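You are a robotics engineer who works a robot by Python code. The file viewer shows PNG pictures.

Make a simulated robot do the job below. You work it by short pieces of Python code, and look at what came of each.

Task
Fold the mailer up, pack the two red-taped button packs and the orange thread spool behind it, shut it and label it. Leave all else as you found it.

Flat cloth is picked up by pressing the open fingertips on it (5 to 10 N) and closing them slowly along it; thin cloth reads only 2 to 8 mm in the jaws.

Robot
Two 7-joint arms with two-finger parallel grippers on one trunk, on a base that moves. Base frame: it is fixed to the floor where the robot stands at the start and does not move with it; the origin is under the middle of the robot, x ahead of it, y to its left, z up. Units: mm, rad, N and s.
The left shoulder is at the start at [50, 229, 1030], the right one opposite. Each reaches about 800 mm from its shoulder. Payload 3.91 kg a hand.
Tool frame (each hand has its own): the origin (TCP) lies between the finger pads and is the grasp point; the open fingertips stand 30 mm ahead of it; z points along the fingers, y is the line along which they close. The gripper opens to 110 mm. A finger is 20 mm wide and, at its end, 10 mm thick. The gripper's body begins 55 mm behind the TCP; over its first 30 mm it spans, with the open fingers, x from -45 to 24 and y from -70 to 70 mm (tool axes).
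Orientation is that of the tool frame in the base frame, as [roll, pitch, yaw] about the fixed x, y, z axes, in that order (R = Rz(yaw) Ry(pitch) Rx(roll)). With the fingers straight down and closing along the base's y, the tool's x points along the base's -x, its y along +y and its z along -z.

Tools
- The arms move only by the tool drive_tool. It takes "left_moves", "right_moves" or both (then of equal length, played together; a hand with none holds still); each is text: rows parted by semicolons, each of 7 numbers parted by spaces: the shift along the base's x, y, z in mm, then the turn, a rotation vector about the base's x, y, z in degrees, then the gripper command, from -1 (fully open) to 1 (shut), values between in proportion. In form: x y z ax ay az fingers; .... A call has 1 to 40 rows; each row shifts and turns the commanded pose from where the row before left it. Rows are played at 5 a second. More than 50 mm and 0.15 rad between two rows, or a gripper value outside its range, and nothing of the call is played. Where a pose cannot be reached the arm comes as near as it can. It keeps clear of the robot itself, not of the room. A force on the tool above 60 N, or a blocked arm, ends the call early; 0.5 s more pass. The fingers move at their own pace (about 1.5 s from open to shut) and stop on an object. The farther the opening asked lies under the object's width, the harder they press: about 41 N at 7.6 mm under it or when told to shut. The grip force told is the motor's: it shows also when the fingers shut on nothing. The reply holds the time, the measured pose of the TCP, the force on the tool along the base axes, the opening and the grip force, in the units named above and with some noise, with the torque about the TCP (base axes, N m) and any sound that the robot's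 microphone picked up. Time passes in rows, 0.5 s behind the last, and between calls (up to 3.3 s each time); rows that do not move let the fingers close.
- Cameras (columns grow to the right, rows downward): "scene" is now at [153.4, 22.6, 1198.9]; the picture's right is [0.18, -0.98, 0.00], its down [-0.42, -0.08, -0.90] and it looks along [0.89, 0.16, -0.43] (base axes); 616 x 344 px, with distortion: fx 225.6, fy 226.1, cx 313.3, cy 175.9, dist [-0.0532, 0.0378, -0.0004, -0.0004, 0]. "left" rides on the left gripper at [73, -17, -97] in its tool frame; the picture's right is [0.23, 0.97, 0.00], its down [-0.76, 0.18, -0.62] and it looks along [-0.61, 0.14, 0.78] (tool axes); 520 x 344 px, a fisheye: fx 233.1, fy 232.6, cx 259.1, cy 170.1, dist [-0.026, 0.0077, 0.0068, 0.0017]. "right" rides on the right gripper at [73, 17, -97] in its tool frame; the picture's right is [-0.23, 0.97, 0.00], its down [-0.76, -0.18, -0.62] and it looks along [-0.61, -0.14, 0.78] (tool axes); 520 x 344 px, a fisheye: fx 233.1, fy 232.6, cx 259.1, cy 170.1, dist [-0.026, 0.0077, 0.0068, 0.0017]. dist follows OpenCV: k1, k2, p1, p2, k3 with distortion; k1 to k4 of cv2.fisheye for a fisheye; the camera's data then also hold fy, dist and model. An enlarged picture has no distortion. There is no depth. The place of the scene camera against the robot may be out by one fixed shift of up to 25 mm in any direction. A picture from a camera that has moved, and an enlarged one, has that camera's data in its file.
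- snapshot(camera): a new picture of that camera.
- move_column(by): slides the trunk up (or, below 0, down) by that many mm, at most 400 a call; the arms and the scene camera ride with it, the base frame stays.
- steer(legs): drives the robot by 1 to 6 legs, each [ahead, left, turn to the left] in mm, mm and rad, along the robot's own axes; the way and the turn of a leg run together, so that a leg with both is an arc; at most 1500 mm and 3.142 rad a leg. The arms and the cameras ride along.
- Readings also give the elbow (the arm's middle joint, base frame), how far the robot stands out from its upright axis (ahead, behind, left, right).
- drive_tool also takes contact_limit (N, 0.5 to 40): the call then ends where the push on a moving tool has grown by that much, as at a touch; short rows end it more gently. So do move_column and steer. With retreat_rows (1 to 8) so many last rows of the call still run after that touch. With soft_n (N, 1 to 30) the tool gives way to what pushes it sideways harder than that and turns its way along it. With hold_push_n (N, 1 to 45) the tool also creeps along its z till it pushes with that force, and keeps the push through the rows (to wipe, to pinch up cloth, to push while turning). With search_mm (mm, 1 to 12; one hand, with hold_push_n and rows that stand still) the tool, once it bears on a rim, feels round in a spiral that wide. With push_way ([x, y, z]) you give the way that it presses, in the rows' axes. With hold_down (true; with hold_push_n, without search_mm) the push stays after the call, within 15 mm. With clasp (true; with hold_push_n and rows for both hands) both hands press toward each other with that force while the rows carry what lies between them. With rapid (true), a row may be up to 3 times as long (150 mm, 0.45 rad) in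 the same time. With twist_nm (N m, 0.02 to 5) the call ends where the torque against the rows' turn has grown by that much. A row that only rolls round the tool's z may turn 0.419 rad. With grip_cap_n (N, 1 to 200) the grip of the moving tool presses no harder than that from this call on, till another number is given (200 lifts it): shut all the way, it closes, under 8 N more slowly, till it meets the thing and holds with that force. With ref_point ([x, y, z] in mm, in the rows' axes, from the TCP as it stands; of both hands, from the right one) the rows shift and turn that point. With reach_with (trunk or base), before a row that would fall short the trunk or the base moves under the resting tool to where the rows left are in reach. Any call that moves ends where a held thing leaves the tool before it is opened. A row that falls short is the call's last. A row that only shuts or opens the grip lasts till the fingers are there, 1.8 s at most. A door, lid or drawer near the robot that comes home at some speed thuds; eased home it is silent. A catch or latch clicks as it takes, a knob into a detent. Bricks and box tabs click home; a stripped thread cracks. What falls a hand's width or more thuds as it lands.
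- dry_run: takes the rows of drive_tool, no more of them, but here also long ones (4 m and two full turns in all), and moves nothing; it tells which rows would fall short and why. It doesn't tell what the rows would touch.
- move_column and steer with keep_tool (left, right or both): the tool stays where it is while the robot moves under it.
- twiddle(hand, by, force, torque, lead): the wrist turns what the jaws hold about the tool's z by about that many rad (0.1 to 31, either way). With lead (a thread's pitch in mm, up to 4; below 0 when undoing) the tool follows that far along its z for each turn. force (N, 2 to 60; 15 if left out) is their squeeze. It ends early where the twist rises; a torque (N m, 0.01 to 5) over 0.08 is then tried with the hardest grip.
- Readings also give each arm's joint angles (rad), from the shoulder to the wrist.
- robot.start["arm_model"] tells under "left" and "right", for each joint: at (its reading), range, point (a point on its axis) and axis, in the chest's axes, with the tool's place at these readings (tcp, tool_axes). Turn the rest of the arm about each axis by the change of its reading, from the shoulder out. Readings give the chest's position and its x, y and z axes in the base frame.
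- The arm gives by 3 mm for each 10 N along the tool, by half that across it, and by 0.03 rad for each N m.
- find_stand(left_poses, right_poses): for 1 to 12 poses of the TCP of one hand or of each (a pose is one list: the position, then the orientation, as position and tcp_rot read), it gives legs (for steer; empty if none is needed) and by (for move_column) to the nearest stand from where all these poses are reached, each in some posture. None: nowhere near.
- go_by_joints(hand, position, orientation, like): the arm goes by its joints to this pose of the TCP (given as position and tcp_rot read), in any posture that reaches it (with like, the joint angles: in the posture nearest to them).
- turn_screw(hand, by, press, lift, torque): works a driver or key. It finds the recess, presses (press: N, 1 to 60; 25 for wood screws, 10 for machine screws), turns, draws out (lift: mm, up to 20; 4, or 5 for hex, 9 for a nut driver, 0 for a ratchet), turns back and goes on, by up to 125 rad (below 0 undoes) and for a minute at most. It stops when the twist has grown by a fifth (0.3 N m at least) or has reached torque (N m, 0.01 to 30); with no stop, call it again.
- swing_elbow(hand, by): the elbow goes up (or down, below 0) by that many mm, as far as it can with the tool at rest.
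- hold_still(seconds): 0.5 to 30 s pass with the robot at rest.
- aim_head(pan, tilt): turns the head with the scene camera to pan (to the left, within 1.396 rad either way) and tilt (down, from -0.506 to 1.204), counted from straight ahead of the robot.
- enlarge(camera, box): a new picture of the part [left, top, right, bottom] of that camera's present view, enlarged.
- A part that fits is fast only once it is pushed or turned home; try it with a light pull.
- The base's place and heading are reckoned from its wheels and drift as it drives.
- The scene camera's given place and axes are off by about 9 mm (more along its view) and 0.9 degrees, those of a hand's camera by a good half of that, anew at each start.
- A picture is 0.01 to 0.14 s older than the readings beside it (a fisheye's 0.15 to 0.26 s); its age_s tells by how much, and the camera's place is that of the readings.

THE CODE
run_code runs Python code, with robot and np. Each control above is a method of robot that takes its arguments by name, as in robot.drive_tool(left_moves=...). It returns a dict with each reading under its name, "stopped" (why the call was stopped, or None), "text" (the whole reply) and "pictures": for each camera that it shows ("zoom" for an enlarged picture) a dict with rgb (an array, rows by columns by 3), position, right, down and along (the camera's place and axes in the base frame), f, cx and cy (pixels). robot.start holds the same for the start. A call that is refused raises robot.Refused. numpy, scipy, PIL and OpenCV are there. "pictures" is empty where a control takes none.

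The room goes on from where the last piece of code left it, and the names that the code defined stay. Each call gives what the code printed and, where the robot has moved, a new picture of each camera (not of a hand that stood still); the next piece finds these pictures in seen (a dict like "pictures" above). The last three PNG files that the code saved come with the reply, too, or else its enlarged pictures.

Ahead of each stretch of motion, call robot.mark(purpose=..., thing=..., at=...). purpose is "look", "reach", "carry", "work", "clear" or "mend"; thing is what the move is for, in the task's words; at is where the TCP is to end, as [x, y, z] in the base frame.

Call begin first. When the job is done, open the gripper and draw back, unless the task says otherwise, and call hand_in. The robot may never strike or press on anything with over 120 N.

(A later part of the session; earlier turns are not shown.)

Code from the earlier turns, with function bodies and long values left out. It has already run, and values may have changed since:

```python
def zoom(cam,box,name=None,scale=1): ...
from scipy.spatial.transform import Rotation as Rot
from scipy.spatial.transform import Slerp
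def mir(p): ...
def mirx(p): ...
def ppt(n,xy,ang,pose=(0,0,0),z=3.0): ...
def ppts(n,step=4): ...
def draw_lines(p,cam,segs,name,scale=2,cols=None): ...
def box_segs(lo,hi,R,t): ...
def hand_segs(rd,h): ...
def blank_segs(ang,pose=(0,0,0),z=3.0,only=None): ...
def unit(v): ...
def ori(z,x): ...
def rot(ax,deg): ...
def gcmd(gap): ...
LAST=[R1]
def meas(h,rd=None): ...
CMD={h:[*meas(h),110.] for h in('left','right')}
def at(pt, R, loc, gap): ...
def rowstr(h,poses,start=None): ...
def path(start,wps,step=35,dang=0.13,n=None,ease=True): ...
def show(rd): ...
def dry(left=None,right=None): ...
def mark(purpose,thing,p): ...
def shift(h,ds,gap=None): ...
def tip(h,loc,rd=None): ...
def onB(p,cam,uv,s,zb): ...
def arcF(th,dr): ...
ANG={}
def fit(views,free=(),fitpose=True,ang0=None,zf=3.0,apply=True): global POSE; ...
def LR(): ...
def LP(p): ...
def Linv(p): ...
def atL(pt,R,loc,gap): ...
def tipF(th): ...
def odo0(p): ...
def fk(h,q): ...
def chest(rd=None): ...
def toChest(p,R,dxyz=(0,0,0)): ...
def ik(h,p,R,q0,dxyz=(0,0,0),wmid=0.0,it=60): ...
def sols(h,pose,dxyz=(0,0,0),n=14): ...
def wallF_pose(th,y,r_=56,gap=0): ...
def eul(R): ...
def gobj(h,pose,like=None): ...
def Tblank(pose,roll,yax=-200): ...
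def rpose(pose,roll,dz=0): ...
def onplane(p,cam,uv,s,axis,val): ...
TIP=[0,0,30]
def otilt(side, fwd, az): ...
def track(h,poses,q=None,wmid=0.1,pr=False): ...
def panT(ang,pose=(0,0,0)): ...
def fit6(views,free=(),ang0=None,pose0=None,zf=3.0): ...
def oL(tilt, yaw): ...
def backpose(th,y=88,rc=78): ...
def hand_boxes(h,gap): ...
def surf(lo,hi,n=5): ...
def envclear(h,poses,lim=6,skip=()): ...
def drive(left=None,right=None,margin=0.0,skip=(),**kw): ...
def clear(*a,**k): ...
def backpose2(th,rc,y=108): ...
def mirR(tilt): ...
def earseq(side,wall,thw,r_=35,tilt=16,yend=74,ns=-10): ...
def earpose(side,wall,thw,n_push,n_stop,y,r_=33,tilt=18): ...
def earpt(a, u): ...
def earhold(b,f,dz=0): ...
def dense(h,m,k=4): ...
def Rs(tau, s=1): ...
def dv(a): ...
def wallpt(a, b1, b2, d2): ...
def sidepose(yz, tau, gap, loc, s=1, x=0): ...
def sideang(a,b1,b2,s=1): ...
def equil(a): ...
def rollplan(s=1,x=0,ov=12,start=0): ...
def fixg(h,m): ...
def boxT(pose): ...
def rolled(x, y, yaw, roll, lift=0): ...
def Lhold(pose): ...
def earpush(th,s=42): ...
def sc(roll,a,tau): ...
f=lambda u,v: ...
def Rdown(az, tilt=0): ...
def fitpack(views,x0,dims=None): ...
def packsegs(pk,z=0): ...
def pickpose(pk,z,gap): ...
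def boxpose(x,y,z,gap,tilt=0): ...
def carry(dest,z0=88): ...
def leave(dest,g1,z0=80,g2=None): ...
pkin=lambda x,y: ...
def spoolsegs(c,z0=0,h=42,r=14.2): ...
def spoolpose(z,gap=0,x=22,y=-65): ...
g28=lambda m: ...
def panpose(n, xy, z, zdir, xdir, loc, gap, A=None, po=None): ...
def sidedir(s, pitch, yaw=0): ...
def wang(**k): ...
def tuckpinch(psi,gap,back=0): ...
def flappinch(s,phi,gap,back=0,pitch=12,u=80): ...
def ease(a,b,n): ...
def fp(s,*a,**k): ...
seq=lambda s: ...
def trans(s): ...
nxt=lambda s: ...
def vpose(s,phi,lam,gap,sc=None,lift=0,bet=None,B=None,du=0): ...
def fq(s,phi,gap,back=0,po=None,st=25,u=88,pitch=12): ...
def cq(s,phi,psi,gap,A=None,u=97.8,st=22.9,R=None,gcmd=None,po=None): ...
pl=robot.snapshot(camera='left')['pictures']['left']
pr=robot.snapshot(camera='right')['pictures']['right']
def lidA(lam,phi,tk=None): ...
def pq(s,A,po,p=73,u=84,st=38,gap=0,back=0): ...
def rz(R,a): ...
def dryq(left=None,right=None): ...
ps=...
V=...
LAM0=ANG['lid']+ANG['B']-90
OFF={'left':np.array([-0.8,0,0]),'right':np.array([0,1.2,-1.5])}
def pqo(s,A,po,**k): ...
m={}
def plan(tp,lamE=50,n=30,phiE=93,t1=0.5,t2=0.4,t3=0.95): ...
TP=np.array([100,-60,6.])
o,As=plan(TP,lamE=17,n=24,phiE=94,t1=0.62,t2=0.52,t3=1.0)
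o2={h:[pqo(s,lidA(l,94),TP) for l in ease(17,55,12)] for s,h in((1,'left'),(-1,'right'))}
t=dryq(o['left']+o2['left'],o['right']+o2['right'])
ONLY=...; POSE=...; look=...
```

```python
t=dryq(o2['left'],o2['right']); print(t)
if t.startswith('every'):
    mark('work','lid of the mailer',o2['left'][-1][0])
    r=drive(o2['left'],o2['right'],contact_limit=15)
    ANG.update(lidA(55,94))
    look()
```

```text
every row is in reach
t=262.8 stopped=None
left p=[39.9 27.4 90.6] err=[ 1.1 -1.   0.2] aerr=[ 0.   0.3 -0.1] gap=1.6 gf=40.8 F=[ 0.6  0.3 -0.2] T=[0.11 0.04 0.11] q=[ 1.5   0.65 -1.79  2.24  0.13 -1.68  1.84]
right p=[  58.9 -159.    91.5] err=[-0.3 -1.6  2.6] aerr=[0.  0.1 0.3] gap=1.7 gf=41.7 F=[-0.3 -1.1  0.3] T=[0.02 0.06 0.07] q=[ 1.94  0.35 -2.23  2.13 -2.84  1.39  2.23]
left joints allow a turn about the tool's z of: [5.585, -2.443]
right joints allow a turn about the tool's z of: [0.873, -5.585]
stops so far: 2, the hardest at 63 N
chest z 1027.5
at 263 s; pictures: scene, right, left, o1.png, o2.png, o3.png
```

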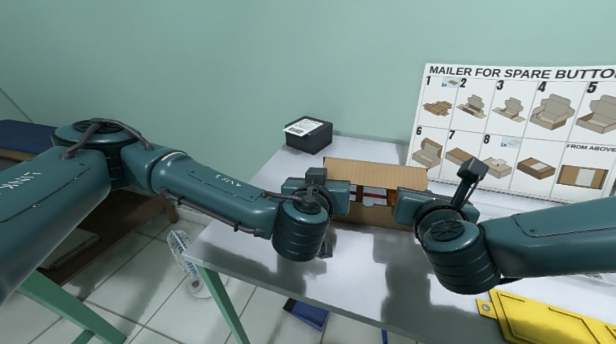

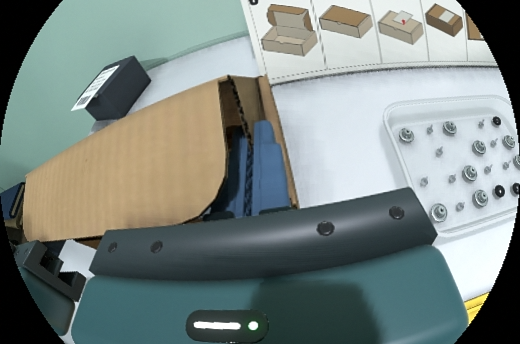

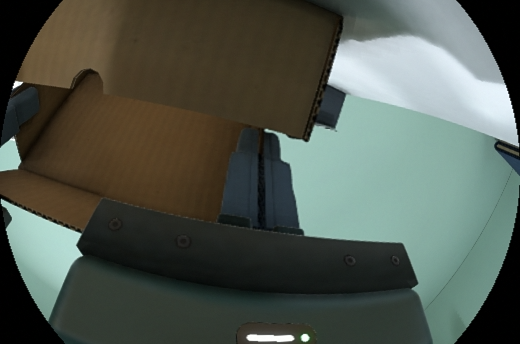

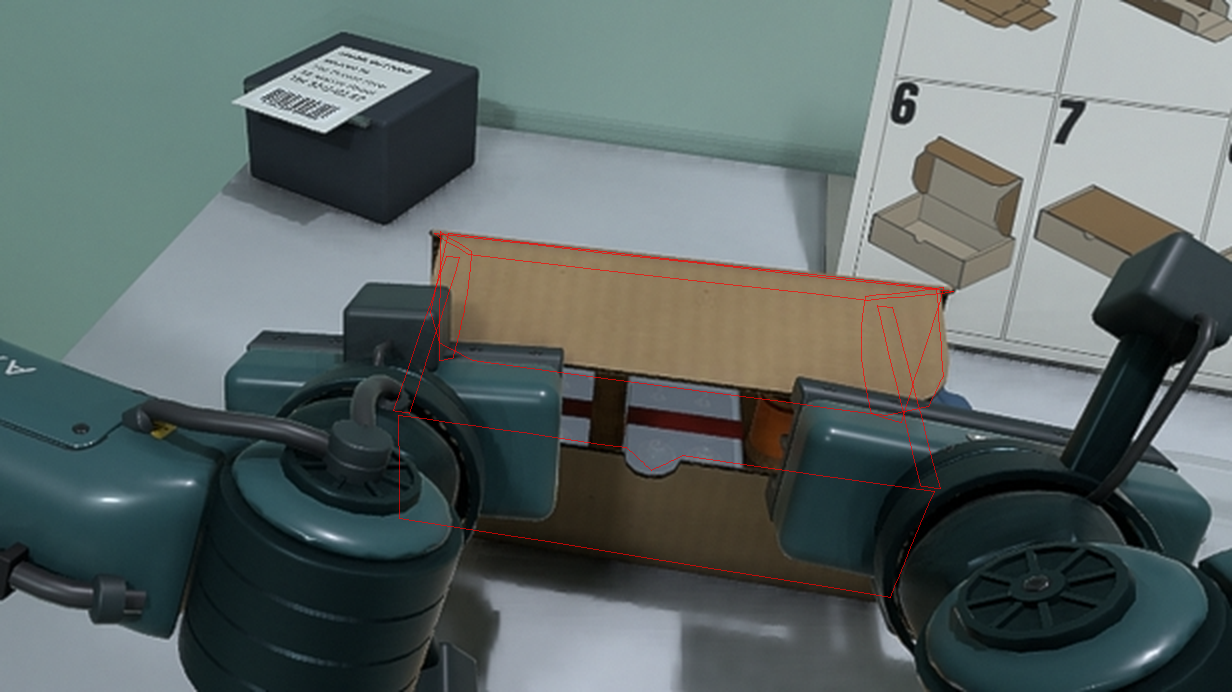

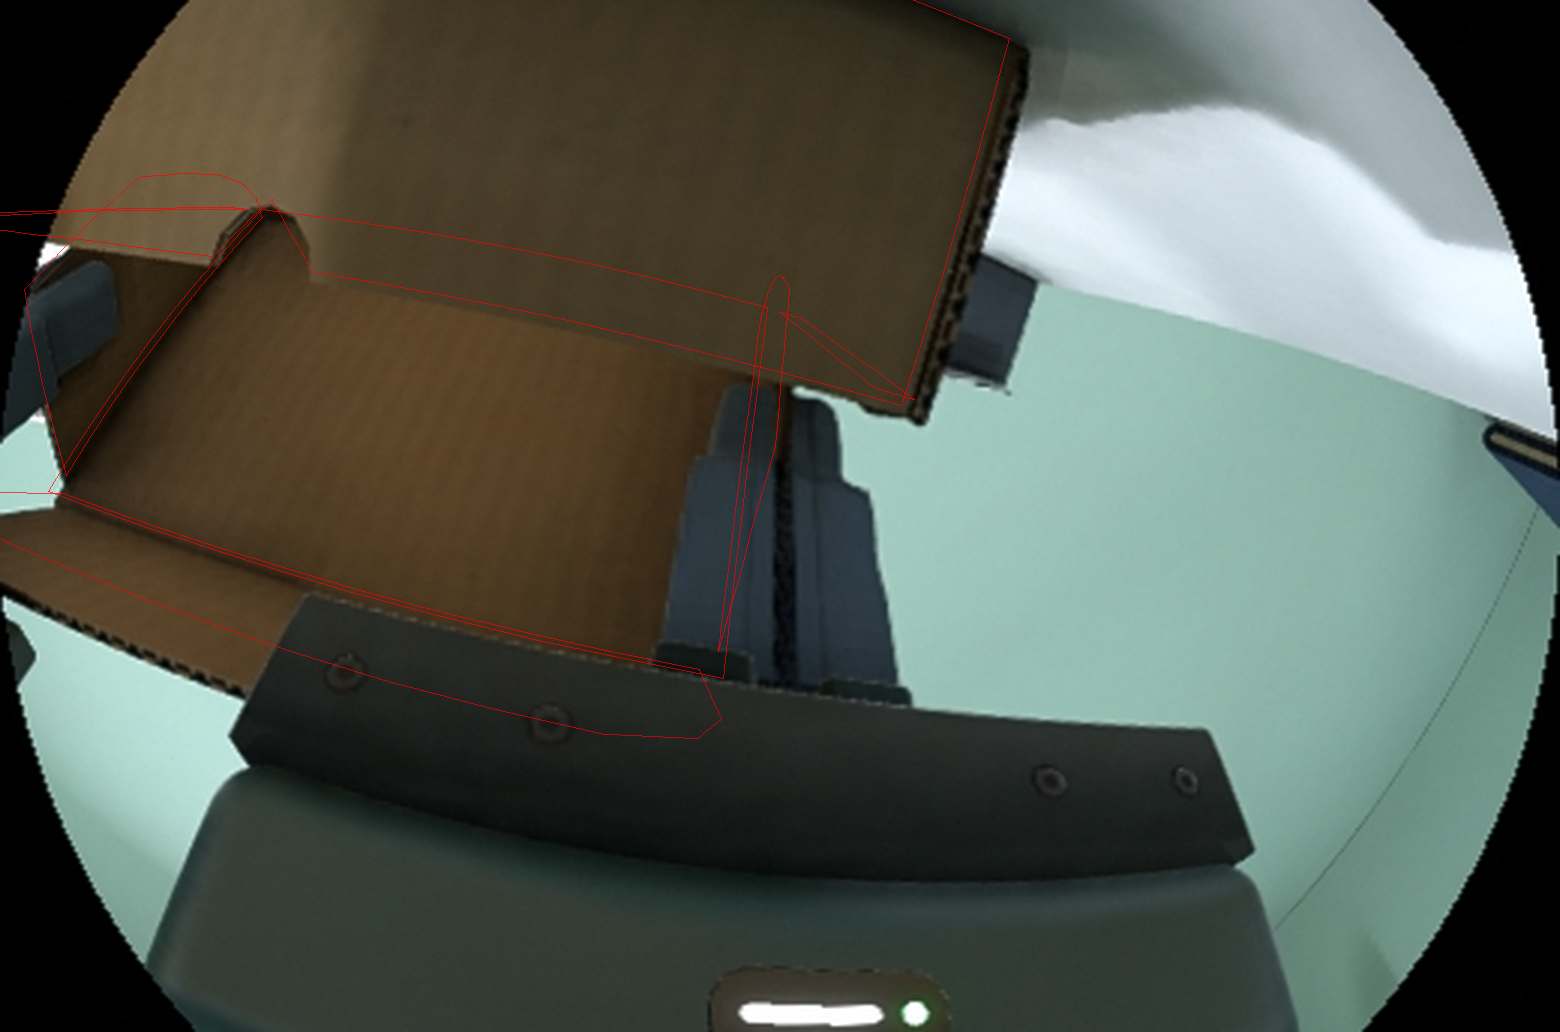

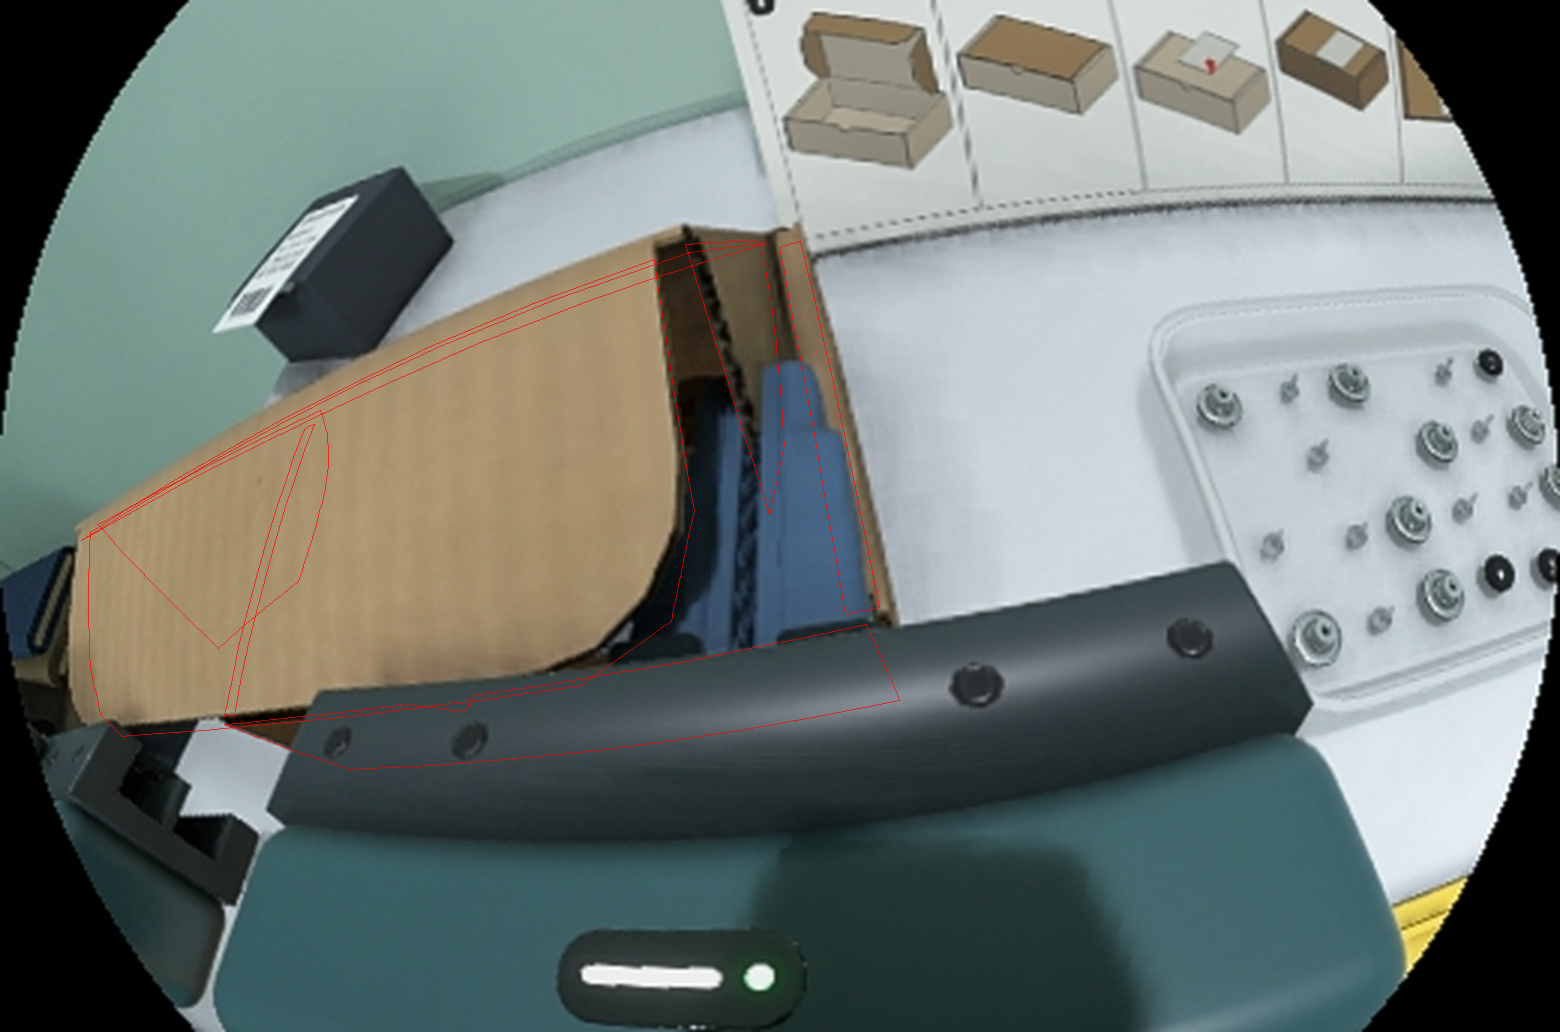

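```python
def sA(lam,tau):
    return wang(lid=lam+90-ANG['B'],tuck=tau,dL=89,dR=89)
def strad(lam,tau,u=92,d=34,y=-10,up=0,dg=0,po=None):
    po=POSE if po is None else po; A=sA(lam,tau)
    a=ppt('lid',(128.5+u,y),A,po,z=0); b=ppt('tuck',(257+d,y),A,po,z=0)
    X=LR()[:,1]; Y=unit(a-b); Z=np.cross(X,Y)   # camera to the left, +y finger on the lid
    R=np.array([X,Y,Z]).T
    P=at((a+b)/2,R,TIP,np.linalg.norm(a-b)+dg); P[0]=P[0]-Z*up
    return P
for lam,tau in((55,54),(55,70),(56,90),(58,107),(64,107),(70,107)):
    P=strad(lam,tau); print(lam,tau,Linv(P[0]).round(1),(LR().T@P[1][:,2]).round(2),round(P[2],1),clear('right',[P],sA(lam,tau),POSE))
pR,RRc,_=CMD['right']; ey=LR()[:,1]; ex=LR()[:,0]
def pit(R,a): return rot(ey,a)@R
tp0=pR+RRc@np.array(TIP,float)
w0=[pR-ey*4,RRc,13]
w1=at(tp0-ey*5-RRc[:,2]*27,pit(RRc,2),TIP,13)
w2=at(tp0-ey*34-RRc[:,2]*44+[0,0,10],rot([0,0,1],8)@pit(RRc,12),TIP,13)
w3=at(LP([-62,-128,160]),rot([0,0,1],35)@pit(RRc,45),TIP,25)
PRE=strad(55,54,up=12)
w4=at(LP([-45,-55,172]),rot([0,0,1],72)@pit(RRc,72),TIP,52)
mR=[w0]+path(w0,[w1,w2,w3,w4,PRE],step=24,dang=0.13)
mR=fixg('right',mR); print(len(mR))
print(clear('right',dense('right',mR,3)[3:],wang(dR=89,tuck=54),POSE),envclear('right',mR))
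print(dryq(right=mR))
seq=[strad(*x) for x in((55,54),(55,70),(56,90),(58,107),(64,107),(70,107))]
print(dryq(right=mR[::2]+seq))
```

```text
55 54 [-33.3 -10.  152.6] [-0.16 -0.   -0.99] 64.2 [(-0.0, ('f+', 'lid'), 0), (0.8, ('f-', 'tuck'), 0)]
55 70 [-35.3 -10.  148.7] [-0.02 -0.   -1.  ] 59.5 [(-0.0, ('f+', 'lid'), 0), (0.9, ('f-', 'tuck'), 0)]
56 90 [-37.6 -10.  142.2] [ 0.16  0.   -0.99] 52.0 [(-0.0, ('f+', 'lid'), 0), (1.0, ('f-', 'tuck'), 0)]
58 107 [-39.8 -10.  135.2] [ 0.32  0.   -0.95] 44.4 [(-0.0, ('f+', 'lid'), 0), (0.9, ('f-', 'tuck'), 0)]
64 107 [-46.6 -10.  123.5] [ 0.42 -0.   -0.91] 44.4 [(-0.0, ('f+', 'lid'), 0), (0.9, ('f-', 'tuck'), 0)]
70 107 [-52.2 -10.  111.2] [ 0.51  0.   -0.86] 44.4 [(-0.0, ('f+', 'lid'), 0), (0.9, ('f-', 'tuck'), 0), (4.6, ('f-', 'F'), 0)]
23
[(1.7, ('f-u', 'tuck'), 6), (2.9, ('f+', 'dR'), 2), (3.5, ('f+u', 'dR'), 0), (4.2, ('f+', 'oR'), 0), (4.2, ('f+', 'tR'), 0), (4.7, ('f-', 'dR'), 4), (4.8, ('f+', 'iR'), 0), (5.6, ('f-u', 'dR'), 0)] []
every row is in reach
every row is in reach
at 263 s; pictures: scene
```

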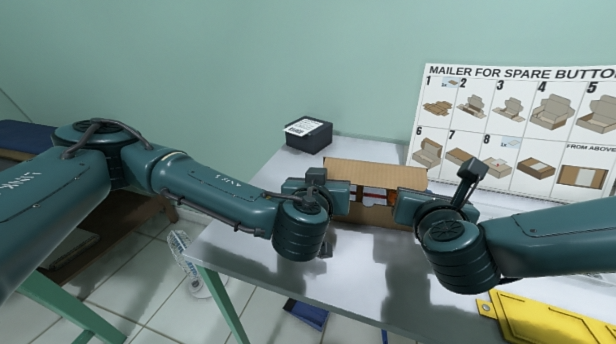

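```python
w1=at(tp0-ey*5-RRc[:,2]*27-[0,0,1],RRc,TIP,13)
w2=at(tp0-ey*36-RRc[:,2]*44+[0,0,7],rot([0,0,1],8)@pit(RRc,9),TIP,13)
mR=[w0]+path(w0,[w1,w2,w3,w4,PRE],step=24,dang=0.13)
mR=fixg('right',mR)
print(clear('right',dense('right',mR,3)[3:],wang(dR=89,tuck=54),POSE))
t=dryq(right=mR); print(t)
if t.startswith('every'):
    mark('reach','lid and tuck of the mailer',PRE[0])
    r=drive(right=mR)
    ANG.update(dR=89,tuck=54)
    look()
```

```text
[(2.9, ('f+', 'dR'), 2), (3.5, ('f+u', 'dR'), 0), (4.1, ('f+', 'oR'), 0), (4.1, ('f+', 'tR'), 0), (4.4, ('f-u', 'tuck'), 0), (4.5, ('f-', 'dR'), 4), (4.7, ('f+', 'iR'), 0), (5.6, ('f-u', 'dR'), 0)]
every row is in reach
t=267.8 stopped=None
left p=[39.8 27.4 90.6] err=[ 1.  -1.   0.2] aerr=[0.  0.4 0. ] gap=1.6 gf=41.3 F=[ 0.4  0.  -0.6] T=[ 0.1   0.15 -0.02] q=[ 1.49  0.65 -1.79  2.25  0.13 -1.67  1.84]
right p=[ 68.9 -73.4 165.9] err=[-0.9 -0.2  1.4] aerr=[0.  0.1 0.2] gap=64.8 gf=0.0 F=[ 0.1 -0.4 -0.7] T=[0.03 0.01 0.03] q=[ 1.94 -0.08 -1.86  0.81 -0.98  1.72 -0.82]
right joints allow a turn about the tool's z of: [4.014, -2.269]
stops so far: 2, the hardest at 63 N
chest z 1030.2
at 268 s; pictures: scene, right, o1.png, o2.png, o3.png
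```

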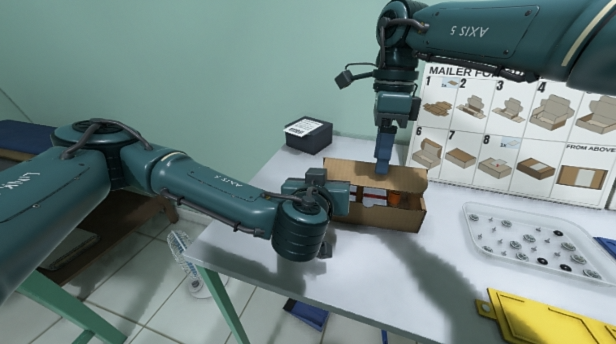

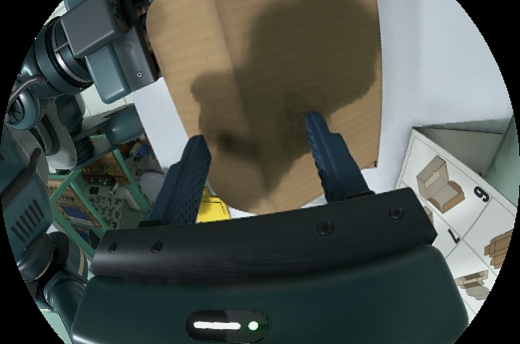

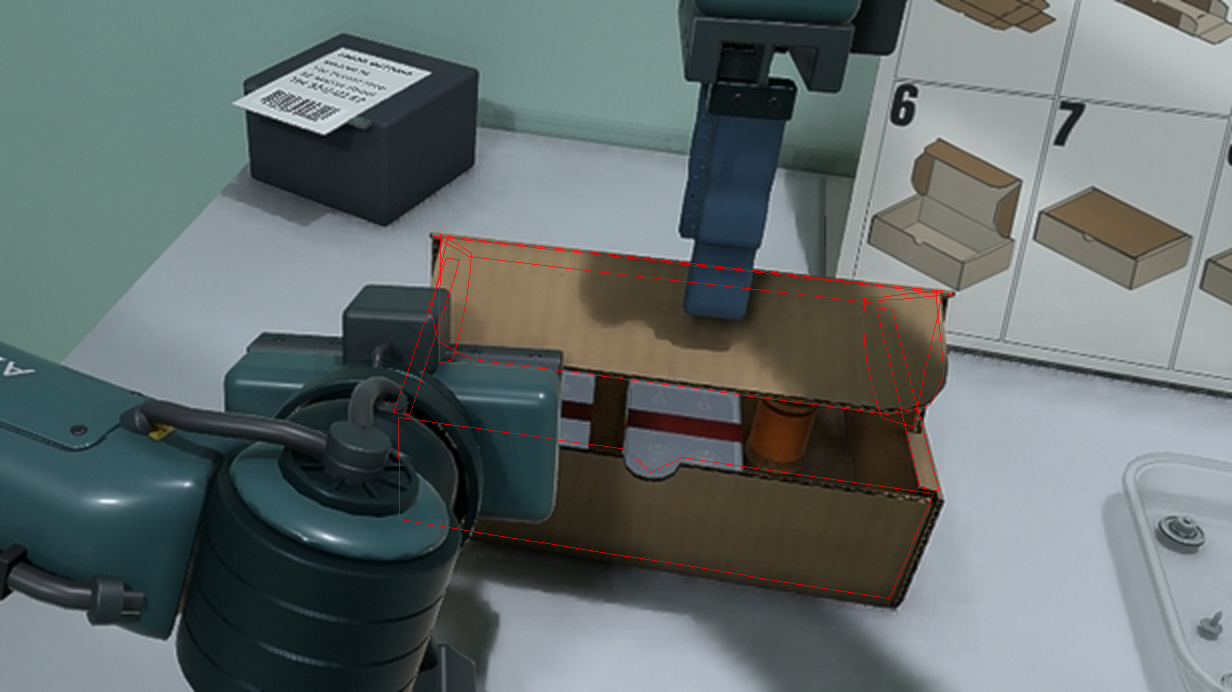

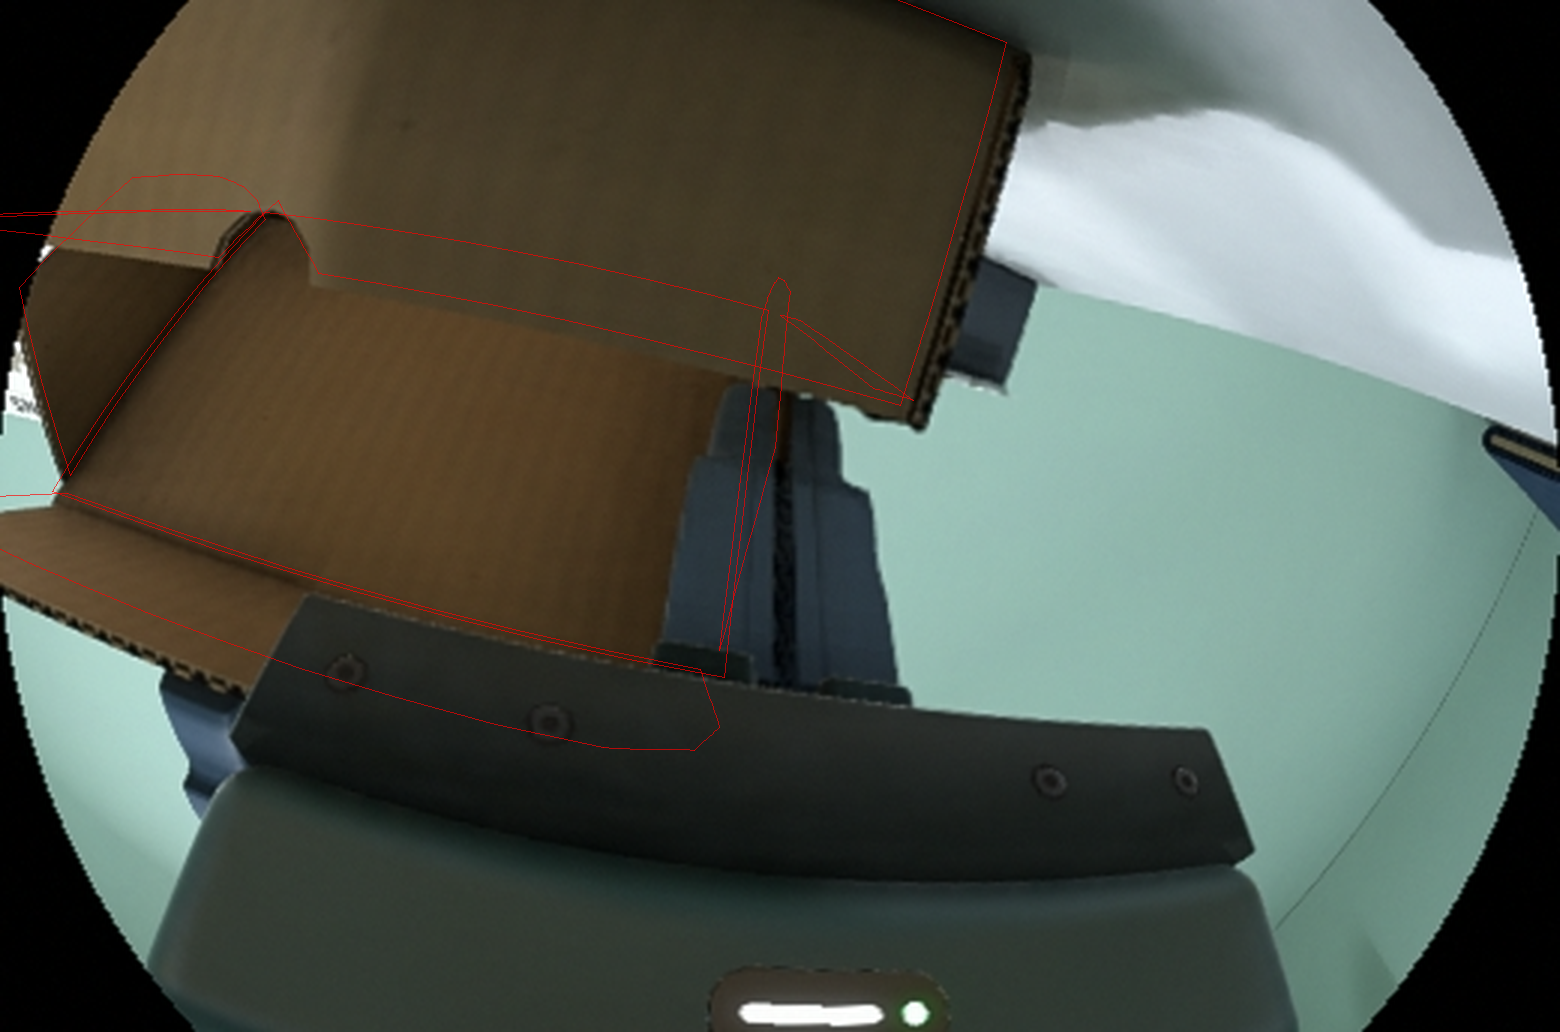

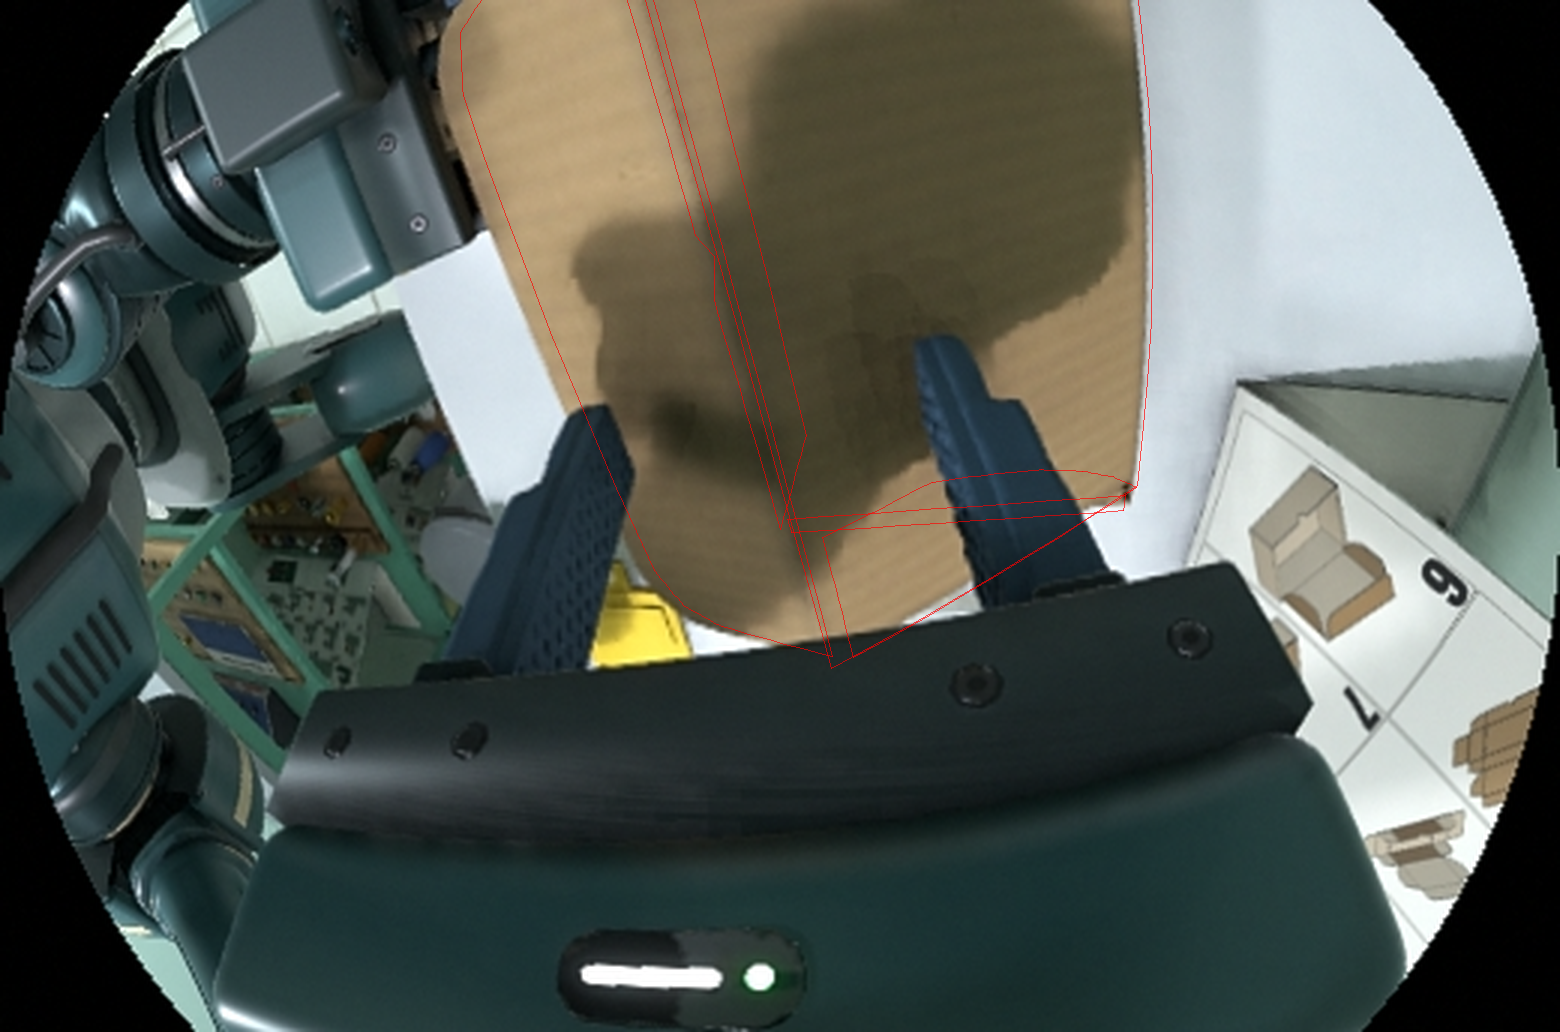

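```python
V=[(ps,'scene',2,{('F',-128.5,-105,1.5):(932,497),('F',-66,-105,0):(895,605),('F',-118,0,1.5):(652,477),('lid',257,97,1.5):(432,236),('lid',257,-97,1.5):(953,294),('tuck',314,-72,1.5):(880,410)}),
   (pl,'left',3,{('F',-128.5,105,0):(910,425),('F',-66,105,0):(1017,52),('F',-118,0,0):(268,213),('lid',257,-97,3):(56,497)}),
   (pr,'right',3,{('lid',128.5,-97,0):(1125,490)})]
P_old=POSE.copy(); A_old=dict(ANG)
a,po=fit(V,free=('lid','tuck','B'),apply=False)
print('lam',a['lid']+a['B']-90)
for nm,xy in(('lid',(128.5+92,-10)),('tuck',(257+34,-10))):
    print(nm,ppt(nm,xy,a,po,0).round(1),ppt(nm,xy,ANG,POSE,0).round(1))
draw_lines(ps,'scene',blank_segs(a,po,z=0,only=ONLY),'o1.png',2)
draw_lines(pr,'right',blank_segs(a,po,z=0,only=['lid','tuck'])+hand_segs(LAST[0],'right')[:24],'o3.png',3)
draw_lines(pl,'left',blank_segs(a,po,z=0,only=['F','tL','dL'])+hand_segs(LAST[0],'left')[:24],'o2.png',3)
```

```text
pose [ 99.27 -59.5    5.73] {'lid': 52.9, 'tuck': 54.1, 'B': 91.4} res {"('F', -128.5, -105, 1.5)": 0.5, "('F', -66, -105, 0)": 2.6, "('F', -118, 0, 1.5)": 1.5, "('lid', 257, 97, 1.5)": 1.1, "('lid', 257, -97, 1.5)": 0.6, "('tuck', 314, -72, 1.5)": 3.4, "('F', -128.5, 105, 0)": 2.0, "('F', -66, 105, 0)": 1.5, "('F', -118, 0, 0)": 1.5, "('lid', 257, -97, 3)": 1.9, "('lid', 128.5, -97, 0)": 1.9}
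lam 54.31279412064521
lid [ 90.9 -70.4 118.9] [ 94.8 -70.6 118. ]
tuck [ 28.  -76.7 129.6] [ 31.7 -77.2 128. ]
at 268 s; pictures: o1.png, o3.png, o2.png
```

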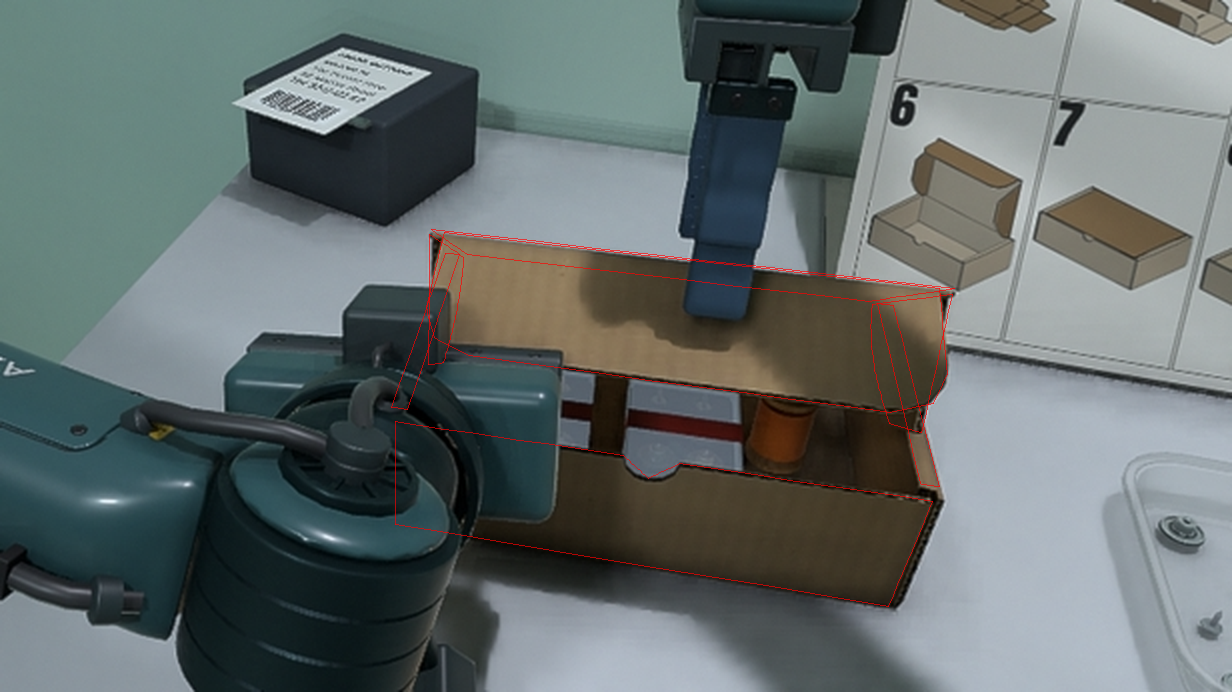

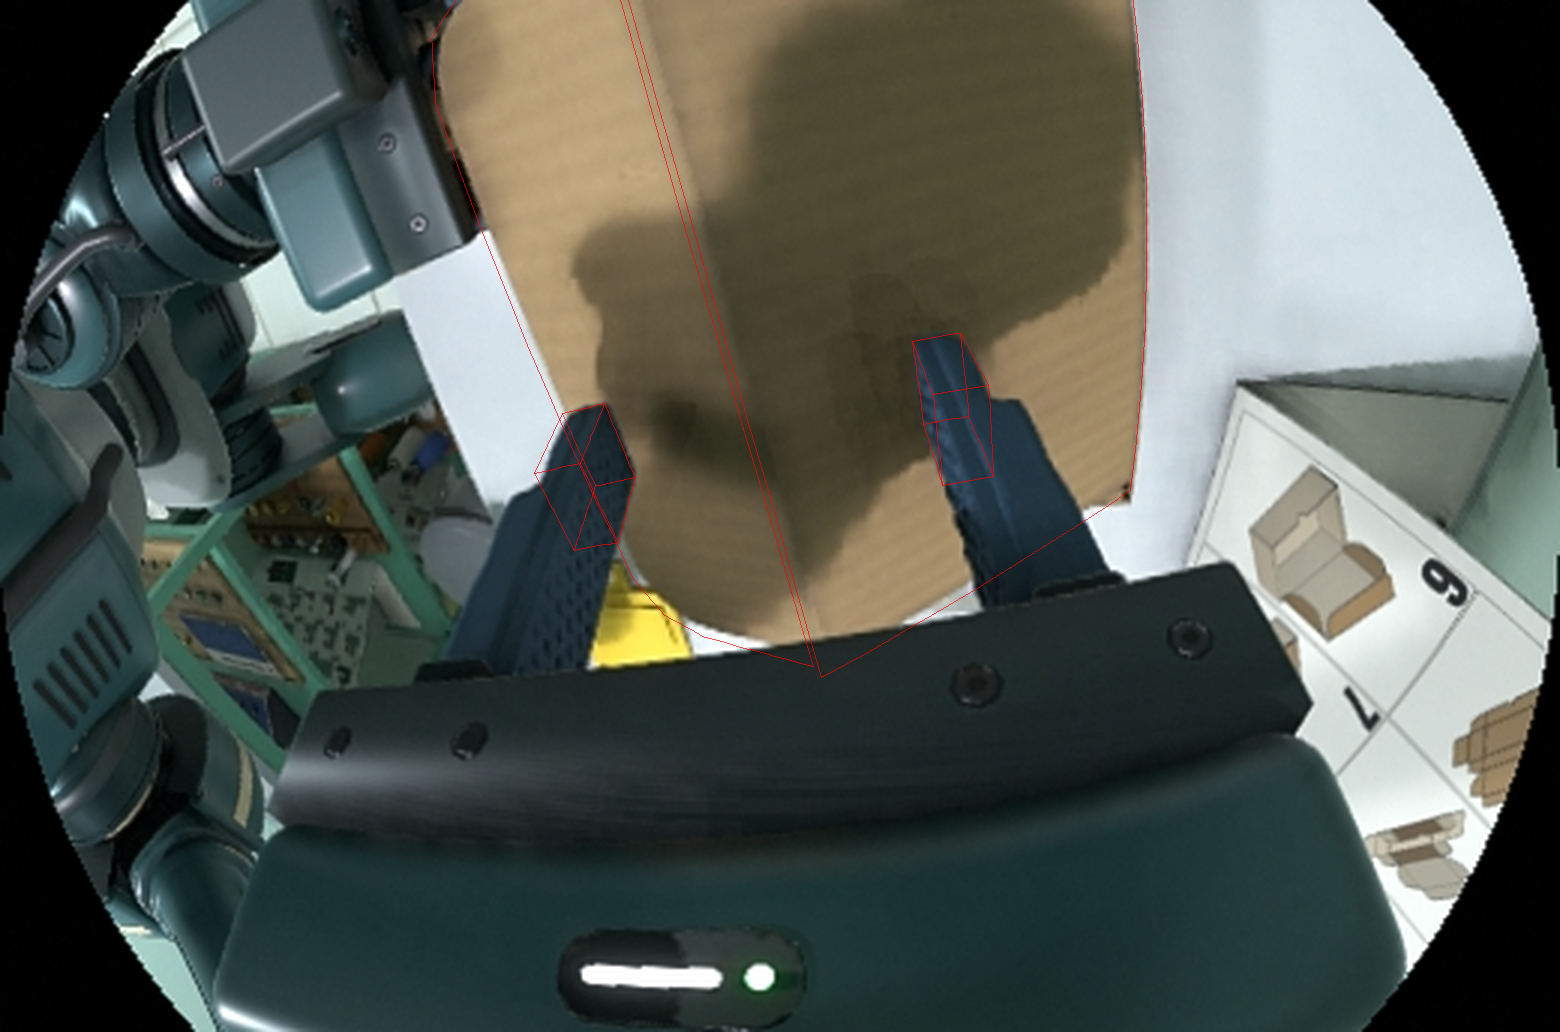

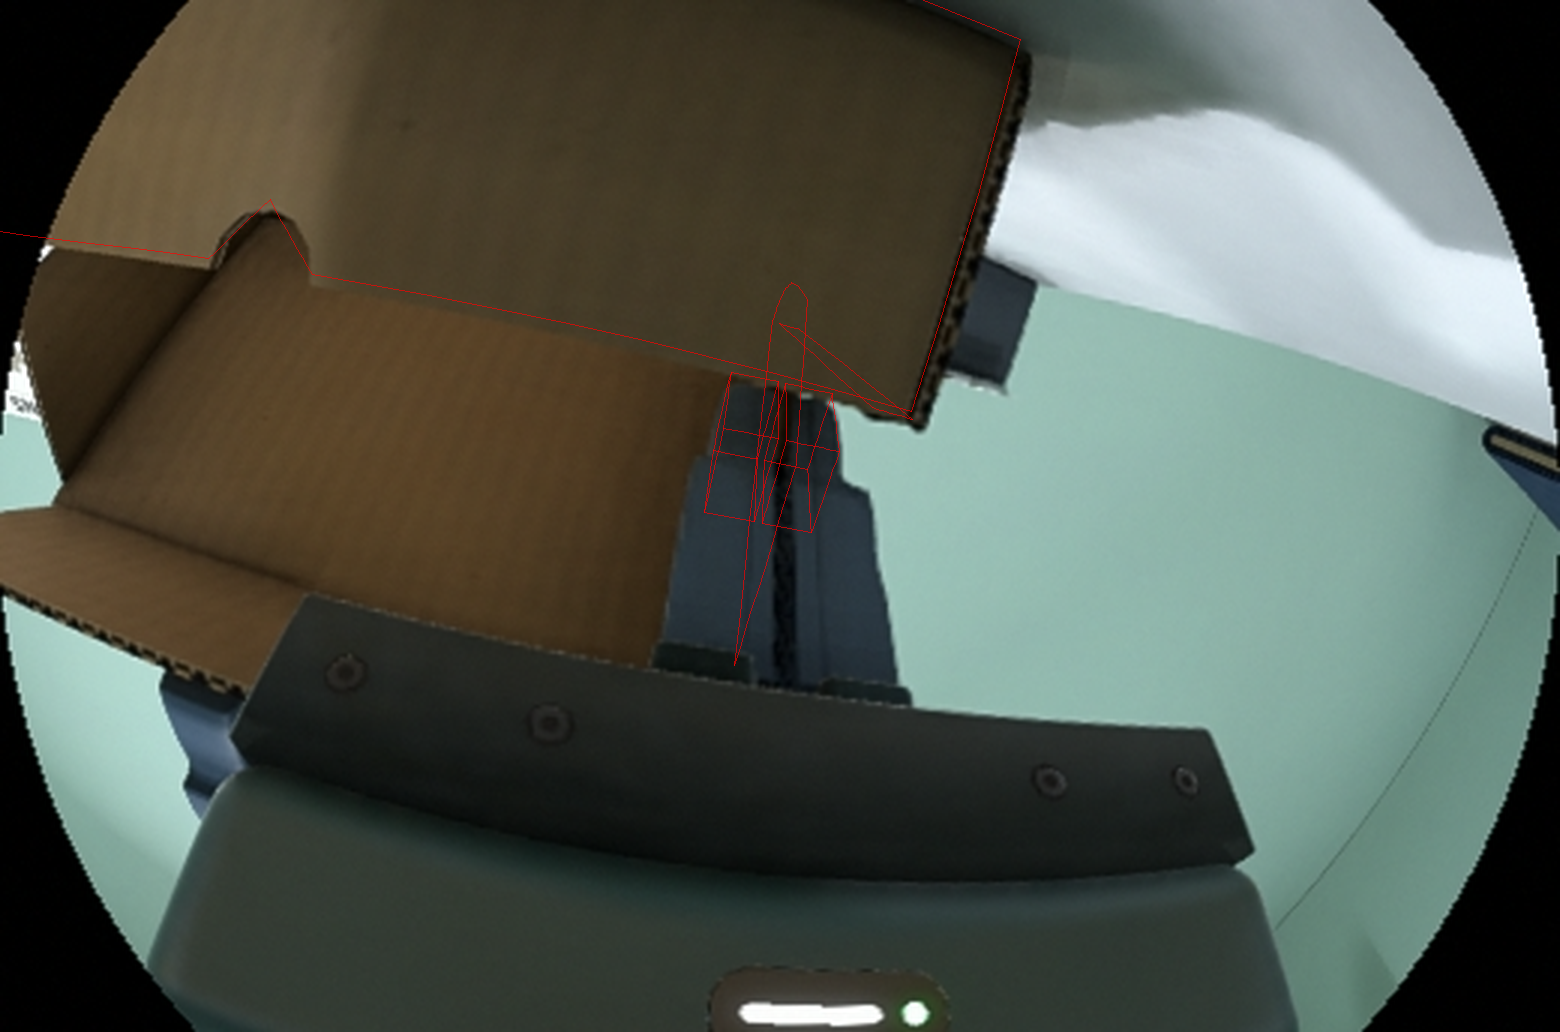

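```python
POSE=np.array([99.0,-59.7,5.8]); ANG.update(B=90,lid=54.5,tuck=54,dL=94,dR=89)
ey=LR()[:,1]; ex=LR()[:,0]
pL,RLc,_=CMD['left']; tl0=pL+RLc@np.array(TIP,float)
print(Linv(tl0).round(1),(LR().T@RLc).round(2))
zh=rot([0,0,1],-30)@np.array([np.cos(np.radians(30)),0,-np.sin(np.radians(30))]); RH=LR()@ori(zh,[0,0,-1])
sy=np.sign(RH[:,1]@ey); HLOC=[10,-sy*10,30]
HOLD=at(LP([-8,103,69.5]),RH,HLOC,0)
l0=[pL+ey*4+[0,0,0.5],RLc,13]
l1=at(tl0+ey*5-RLc[:,2]*29,RLc,TIP,13)
Rm=Slerp([0,1],Rot.from_matrix([RLc,RH]))(0.3).as_matrix()
l2=at(tl0+ey*29-RLc[:,2]*33,Rm,TIP,9)
l3=at(LP([-22,108,76]),RH,HLOC,0)
S0=strad(54.5,54); S0[0]=S0[0]+[0.5,0,-1.0]; S0[2]=CMD['right'][2]
mR=path(CMD['right'],[S0],n=3)
mL=[CMD['left']]*3+[l0]+path(l0,[l1,l2,l3,HOLD],step=14,dang=0.1)
mL=mL[:4]+[[a,b,13 if g>8.9 else (6.0 if g>3 else 0.0)] for a,b,g in mL[4:]]
mR=mR+[S0]*(len(mL)-3)
print(len(mL),[w[2] for w in mL])
print(clear('left',dense('left',mL,3)[12:],wang(dL=89),POSE),envclear('left',mL,lim=25))
t=dryq(mL,mR); print(t)
```

```text
[-22.5  94.4  81.1] [[-0.31 -0.04  0.95]
 [-0.07  1.    0.02]
 [-0.95 -0.06 -0.31]]
16 [0.0, 0.0, 0.0, 13, 13, 13, 13, 13, 13, 6.0, 6.0, 6.0, 0.0, 0.0, 0.0, 0.0]
[(-0.7, ('f-', 'dL'), 35), (3.3, ('f-u', 'tuck'), 0), (3.5, ('f-', 'oL'), 35), (3.5, ('f-', 'tL'), 35), (4.0, ('f-', 'iL'), 35), (4.1, ('f+', 'dL'), 2), (4.2, ('f-u', 'dL'), 0), (4.3, ('f+u', 'dL'), 0), (4.7, ('f+', 'oL'), 35), (4.7, ('f+', 'tL'), 35), (5.9, ('rail', 'tuck'), 0), (7.0, ('f+', 'iL'), 0)] [(17.6, ('cam', 'bench'), 2)]
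every row is in reach
at 268 s; pictures: scene
```

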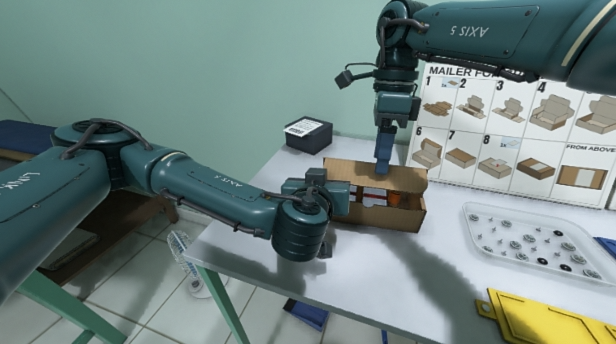

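```python
def holdp(x,y,yaw,pitch,z=69.5):
    zh=rot([0,0,1],-yaw)@np.array([np.cos(np.radians(pitch)),0,-np.sin(np.radians(pitch))]); RH=LR()@ori(zh,[0,0,-1])
    sy=np.sign(RH[:,1]@ey); return at(LP([x,y,z]),RH,[10,-sy*10,30],0)
for x,y,yaw,pitch in((-20,104.5,18,24),(-15,104.5,22,22),(-25,104.5,15,24),(-15,105,22,24)):
    Hh=holdp(x,y,yaw,pitch,66)
    print(x,y,yaw,pitch,[[c[:2] for c in clear('left',[Hh],sA(*lt),POSE,skip=('oL','tL','iL','eFL'))] for lt in((54.5,54),(55,75),(70,107),(90,90))],envclear('left',[Hh],lim=30)[:1])
```

```text
-20 104.5 18 24 [[(3.2, ('f-', 'dL')), (4.7, ('f-u', 'dL')), (7.6, ('rail', 'tuck'))], [(3.2, ('f-', 'dL')), (4.5, ('f-u', 'dL'))], [(3.7, ('f-', 'dL')), (5.0, ('f-u', 'dL')), (7.6, ('f-u', 'lid')), (7.7, ('f-', 'lid'))], [(6.3, ('f-', 'dL')), (6.3, ('f-', 'lid'))]] [(22.0, ('cam', 'bench'), 0)]
-15 104.5 22 22 [[(3.1, ('f-', 'dL')), (5.7, ('f-u', 'dL'))], [(3.2, ('f-', 'dL')), (5.7, ('f-u', 'dL'))], [(3.6, ('f-', 'dL')), (6.1, ('f-', 'lid')), (6.3, ('f-u', 'dL')), (7.9, ('f-u', 'lid'))], [(6.3, ('f-', 'dL')), (6.3, ('f-', 'lid'))]] [(19.4, ('cam', 'bench'), 0)]
-25 104.5 15 24 [[(3.4, ('f-', 'dL')), (3.8, ('f-u', 'dL'))], [(3.5, ('f-', 'dL')), (3.7, ('f-u', 'dL'))], [(4.1, ('f-', 'dL')), (4.2, ('f-u', 'dL'))], [(6.3, ('f-', 'dL')), (6.3, ('f-', 'lid'))]] [(22.0, ('cam', 'bench'), 0)]
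-15 105 22 24 [[(3.3, ('f-', 'dL')), (6.0, ('f-u', 'dL'))], [(3.4, ('f-', 'dL')), (6.1, ('f-u', 'dL'))], [(3.8, ('f-', 'dL')), (6.3, ('f-', 'lid')), (6.3, ('f-u', 'dL')), (7.6, ('f-u', 'lid'))], [(6.7, ('f-', 'dL')), (6.8, ('f-', 'lid'))]] [(21.9, ('cam', 'bench'), 0)]
at 268 s; pictures: none, as the robot has not moved
```

```python
HOLD=holdp(-18,104,20,25,70); RH=HOLD[1]
Rm=Slerp([0,1],Rot.from_matrix([RLc,RH]))(0.35).as_matrix()
l2=at(tl0+ey*27-RLc[:,2]*33,Rm,TIP,9)
l3=holdp(-30,107,20,25,75)
mR=path(CMD['right'],[S0],n=3)
mL=[CMD['left']]*3+[l0]+path(l0,[l1,l2,l3,HOLD],step=13,dang=0.1)
mL=mL[:4]+[[a,b,13 if g>8.9 else (6.0 if g>3 else 0.0)] for a,b,g in mL[4:]]
mR=mR+[S0]*(len(mL)-3)
print(clear('left',dense('left',mL,3)[12:],wang(dL=89),POSE))
t=dryq(mL,mR); print(t)
if t.startswith('every'):
    mark('reach','side wall of the mailer',HOLD[0])
    r=drive(mL,mR)
    ANG['dL']=89
    look()
    draw_lines(pl,'left',blank_segs(ANG,POSE,z=0,only=['F','tL','dL','oL'])+hand_segs(LAST[0],'left')[:24],'o2.png',3)
```

```text
[(2.5, ('f-', 'dL'), 29), (3.3, ('f-u', 'tuck'), 1), (4.0, ('f-', 'oL'), 29), (4.0, ('f-', 'tL'), 29), (4.1, ('f+', 'dL'), 2), (4.2, ('f-u', 'dL'), 0), (4.3, ('f+u', 'dL'), 0), (4.8, ('f-', 'iL'), 29), (5.8, ('rail', 'tuck'), 0), (6.2, ('f+', 'oL'), 0), (6.2, ('f+', 'tL'), 0), (7.0, ('f+', 'iL'), 0)]
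every row is in reach
t=270.9 stopped=None
left p=[50.9 57.3 91.6] err=[ 0.2  0.  -0.1] aerr=[-0.3 -0.1  0.1] gap=0.1 gf=27.9 F=[ 0.4 -0.4 -0.6] T=[-0.01 -0.02 -0.02] q=[ 1.59  0.99 -1.83  2.27  0.25 -1.01  1.53]
right p=[ 65.8 -73.1 155.2] err=[-0.1  0.1  2.7] aerr=[-0.1  0.   0.2] gap=64.9 gf=0.3 F=[-0.1  0.1  1.6] T=[ 0.03 -0.05  0.01] q=[ 1.92 -0.07 -1.87  0.85 -0.98  1.69 -0.8 ]
left joints allow a turn about the tool's z of: [5.061, -3.142]
right joints allow a turn about the tool's z of: [4.014, -2.269]
stops so far: 2, the hardest at 63 N
chest z 1032.9
at 271 s; pictures: scene, right, left, o1.png, o3.png, o2.png
```

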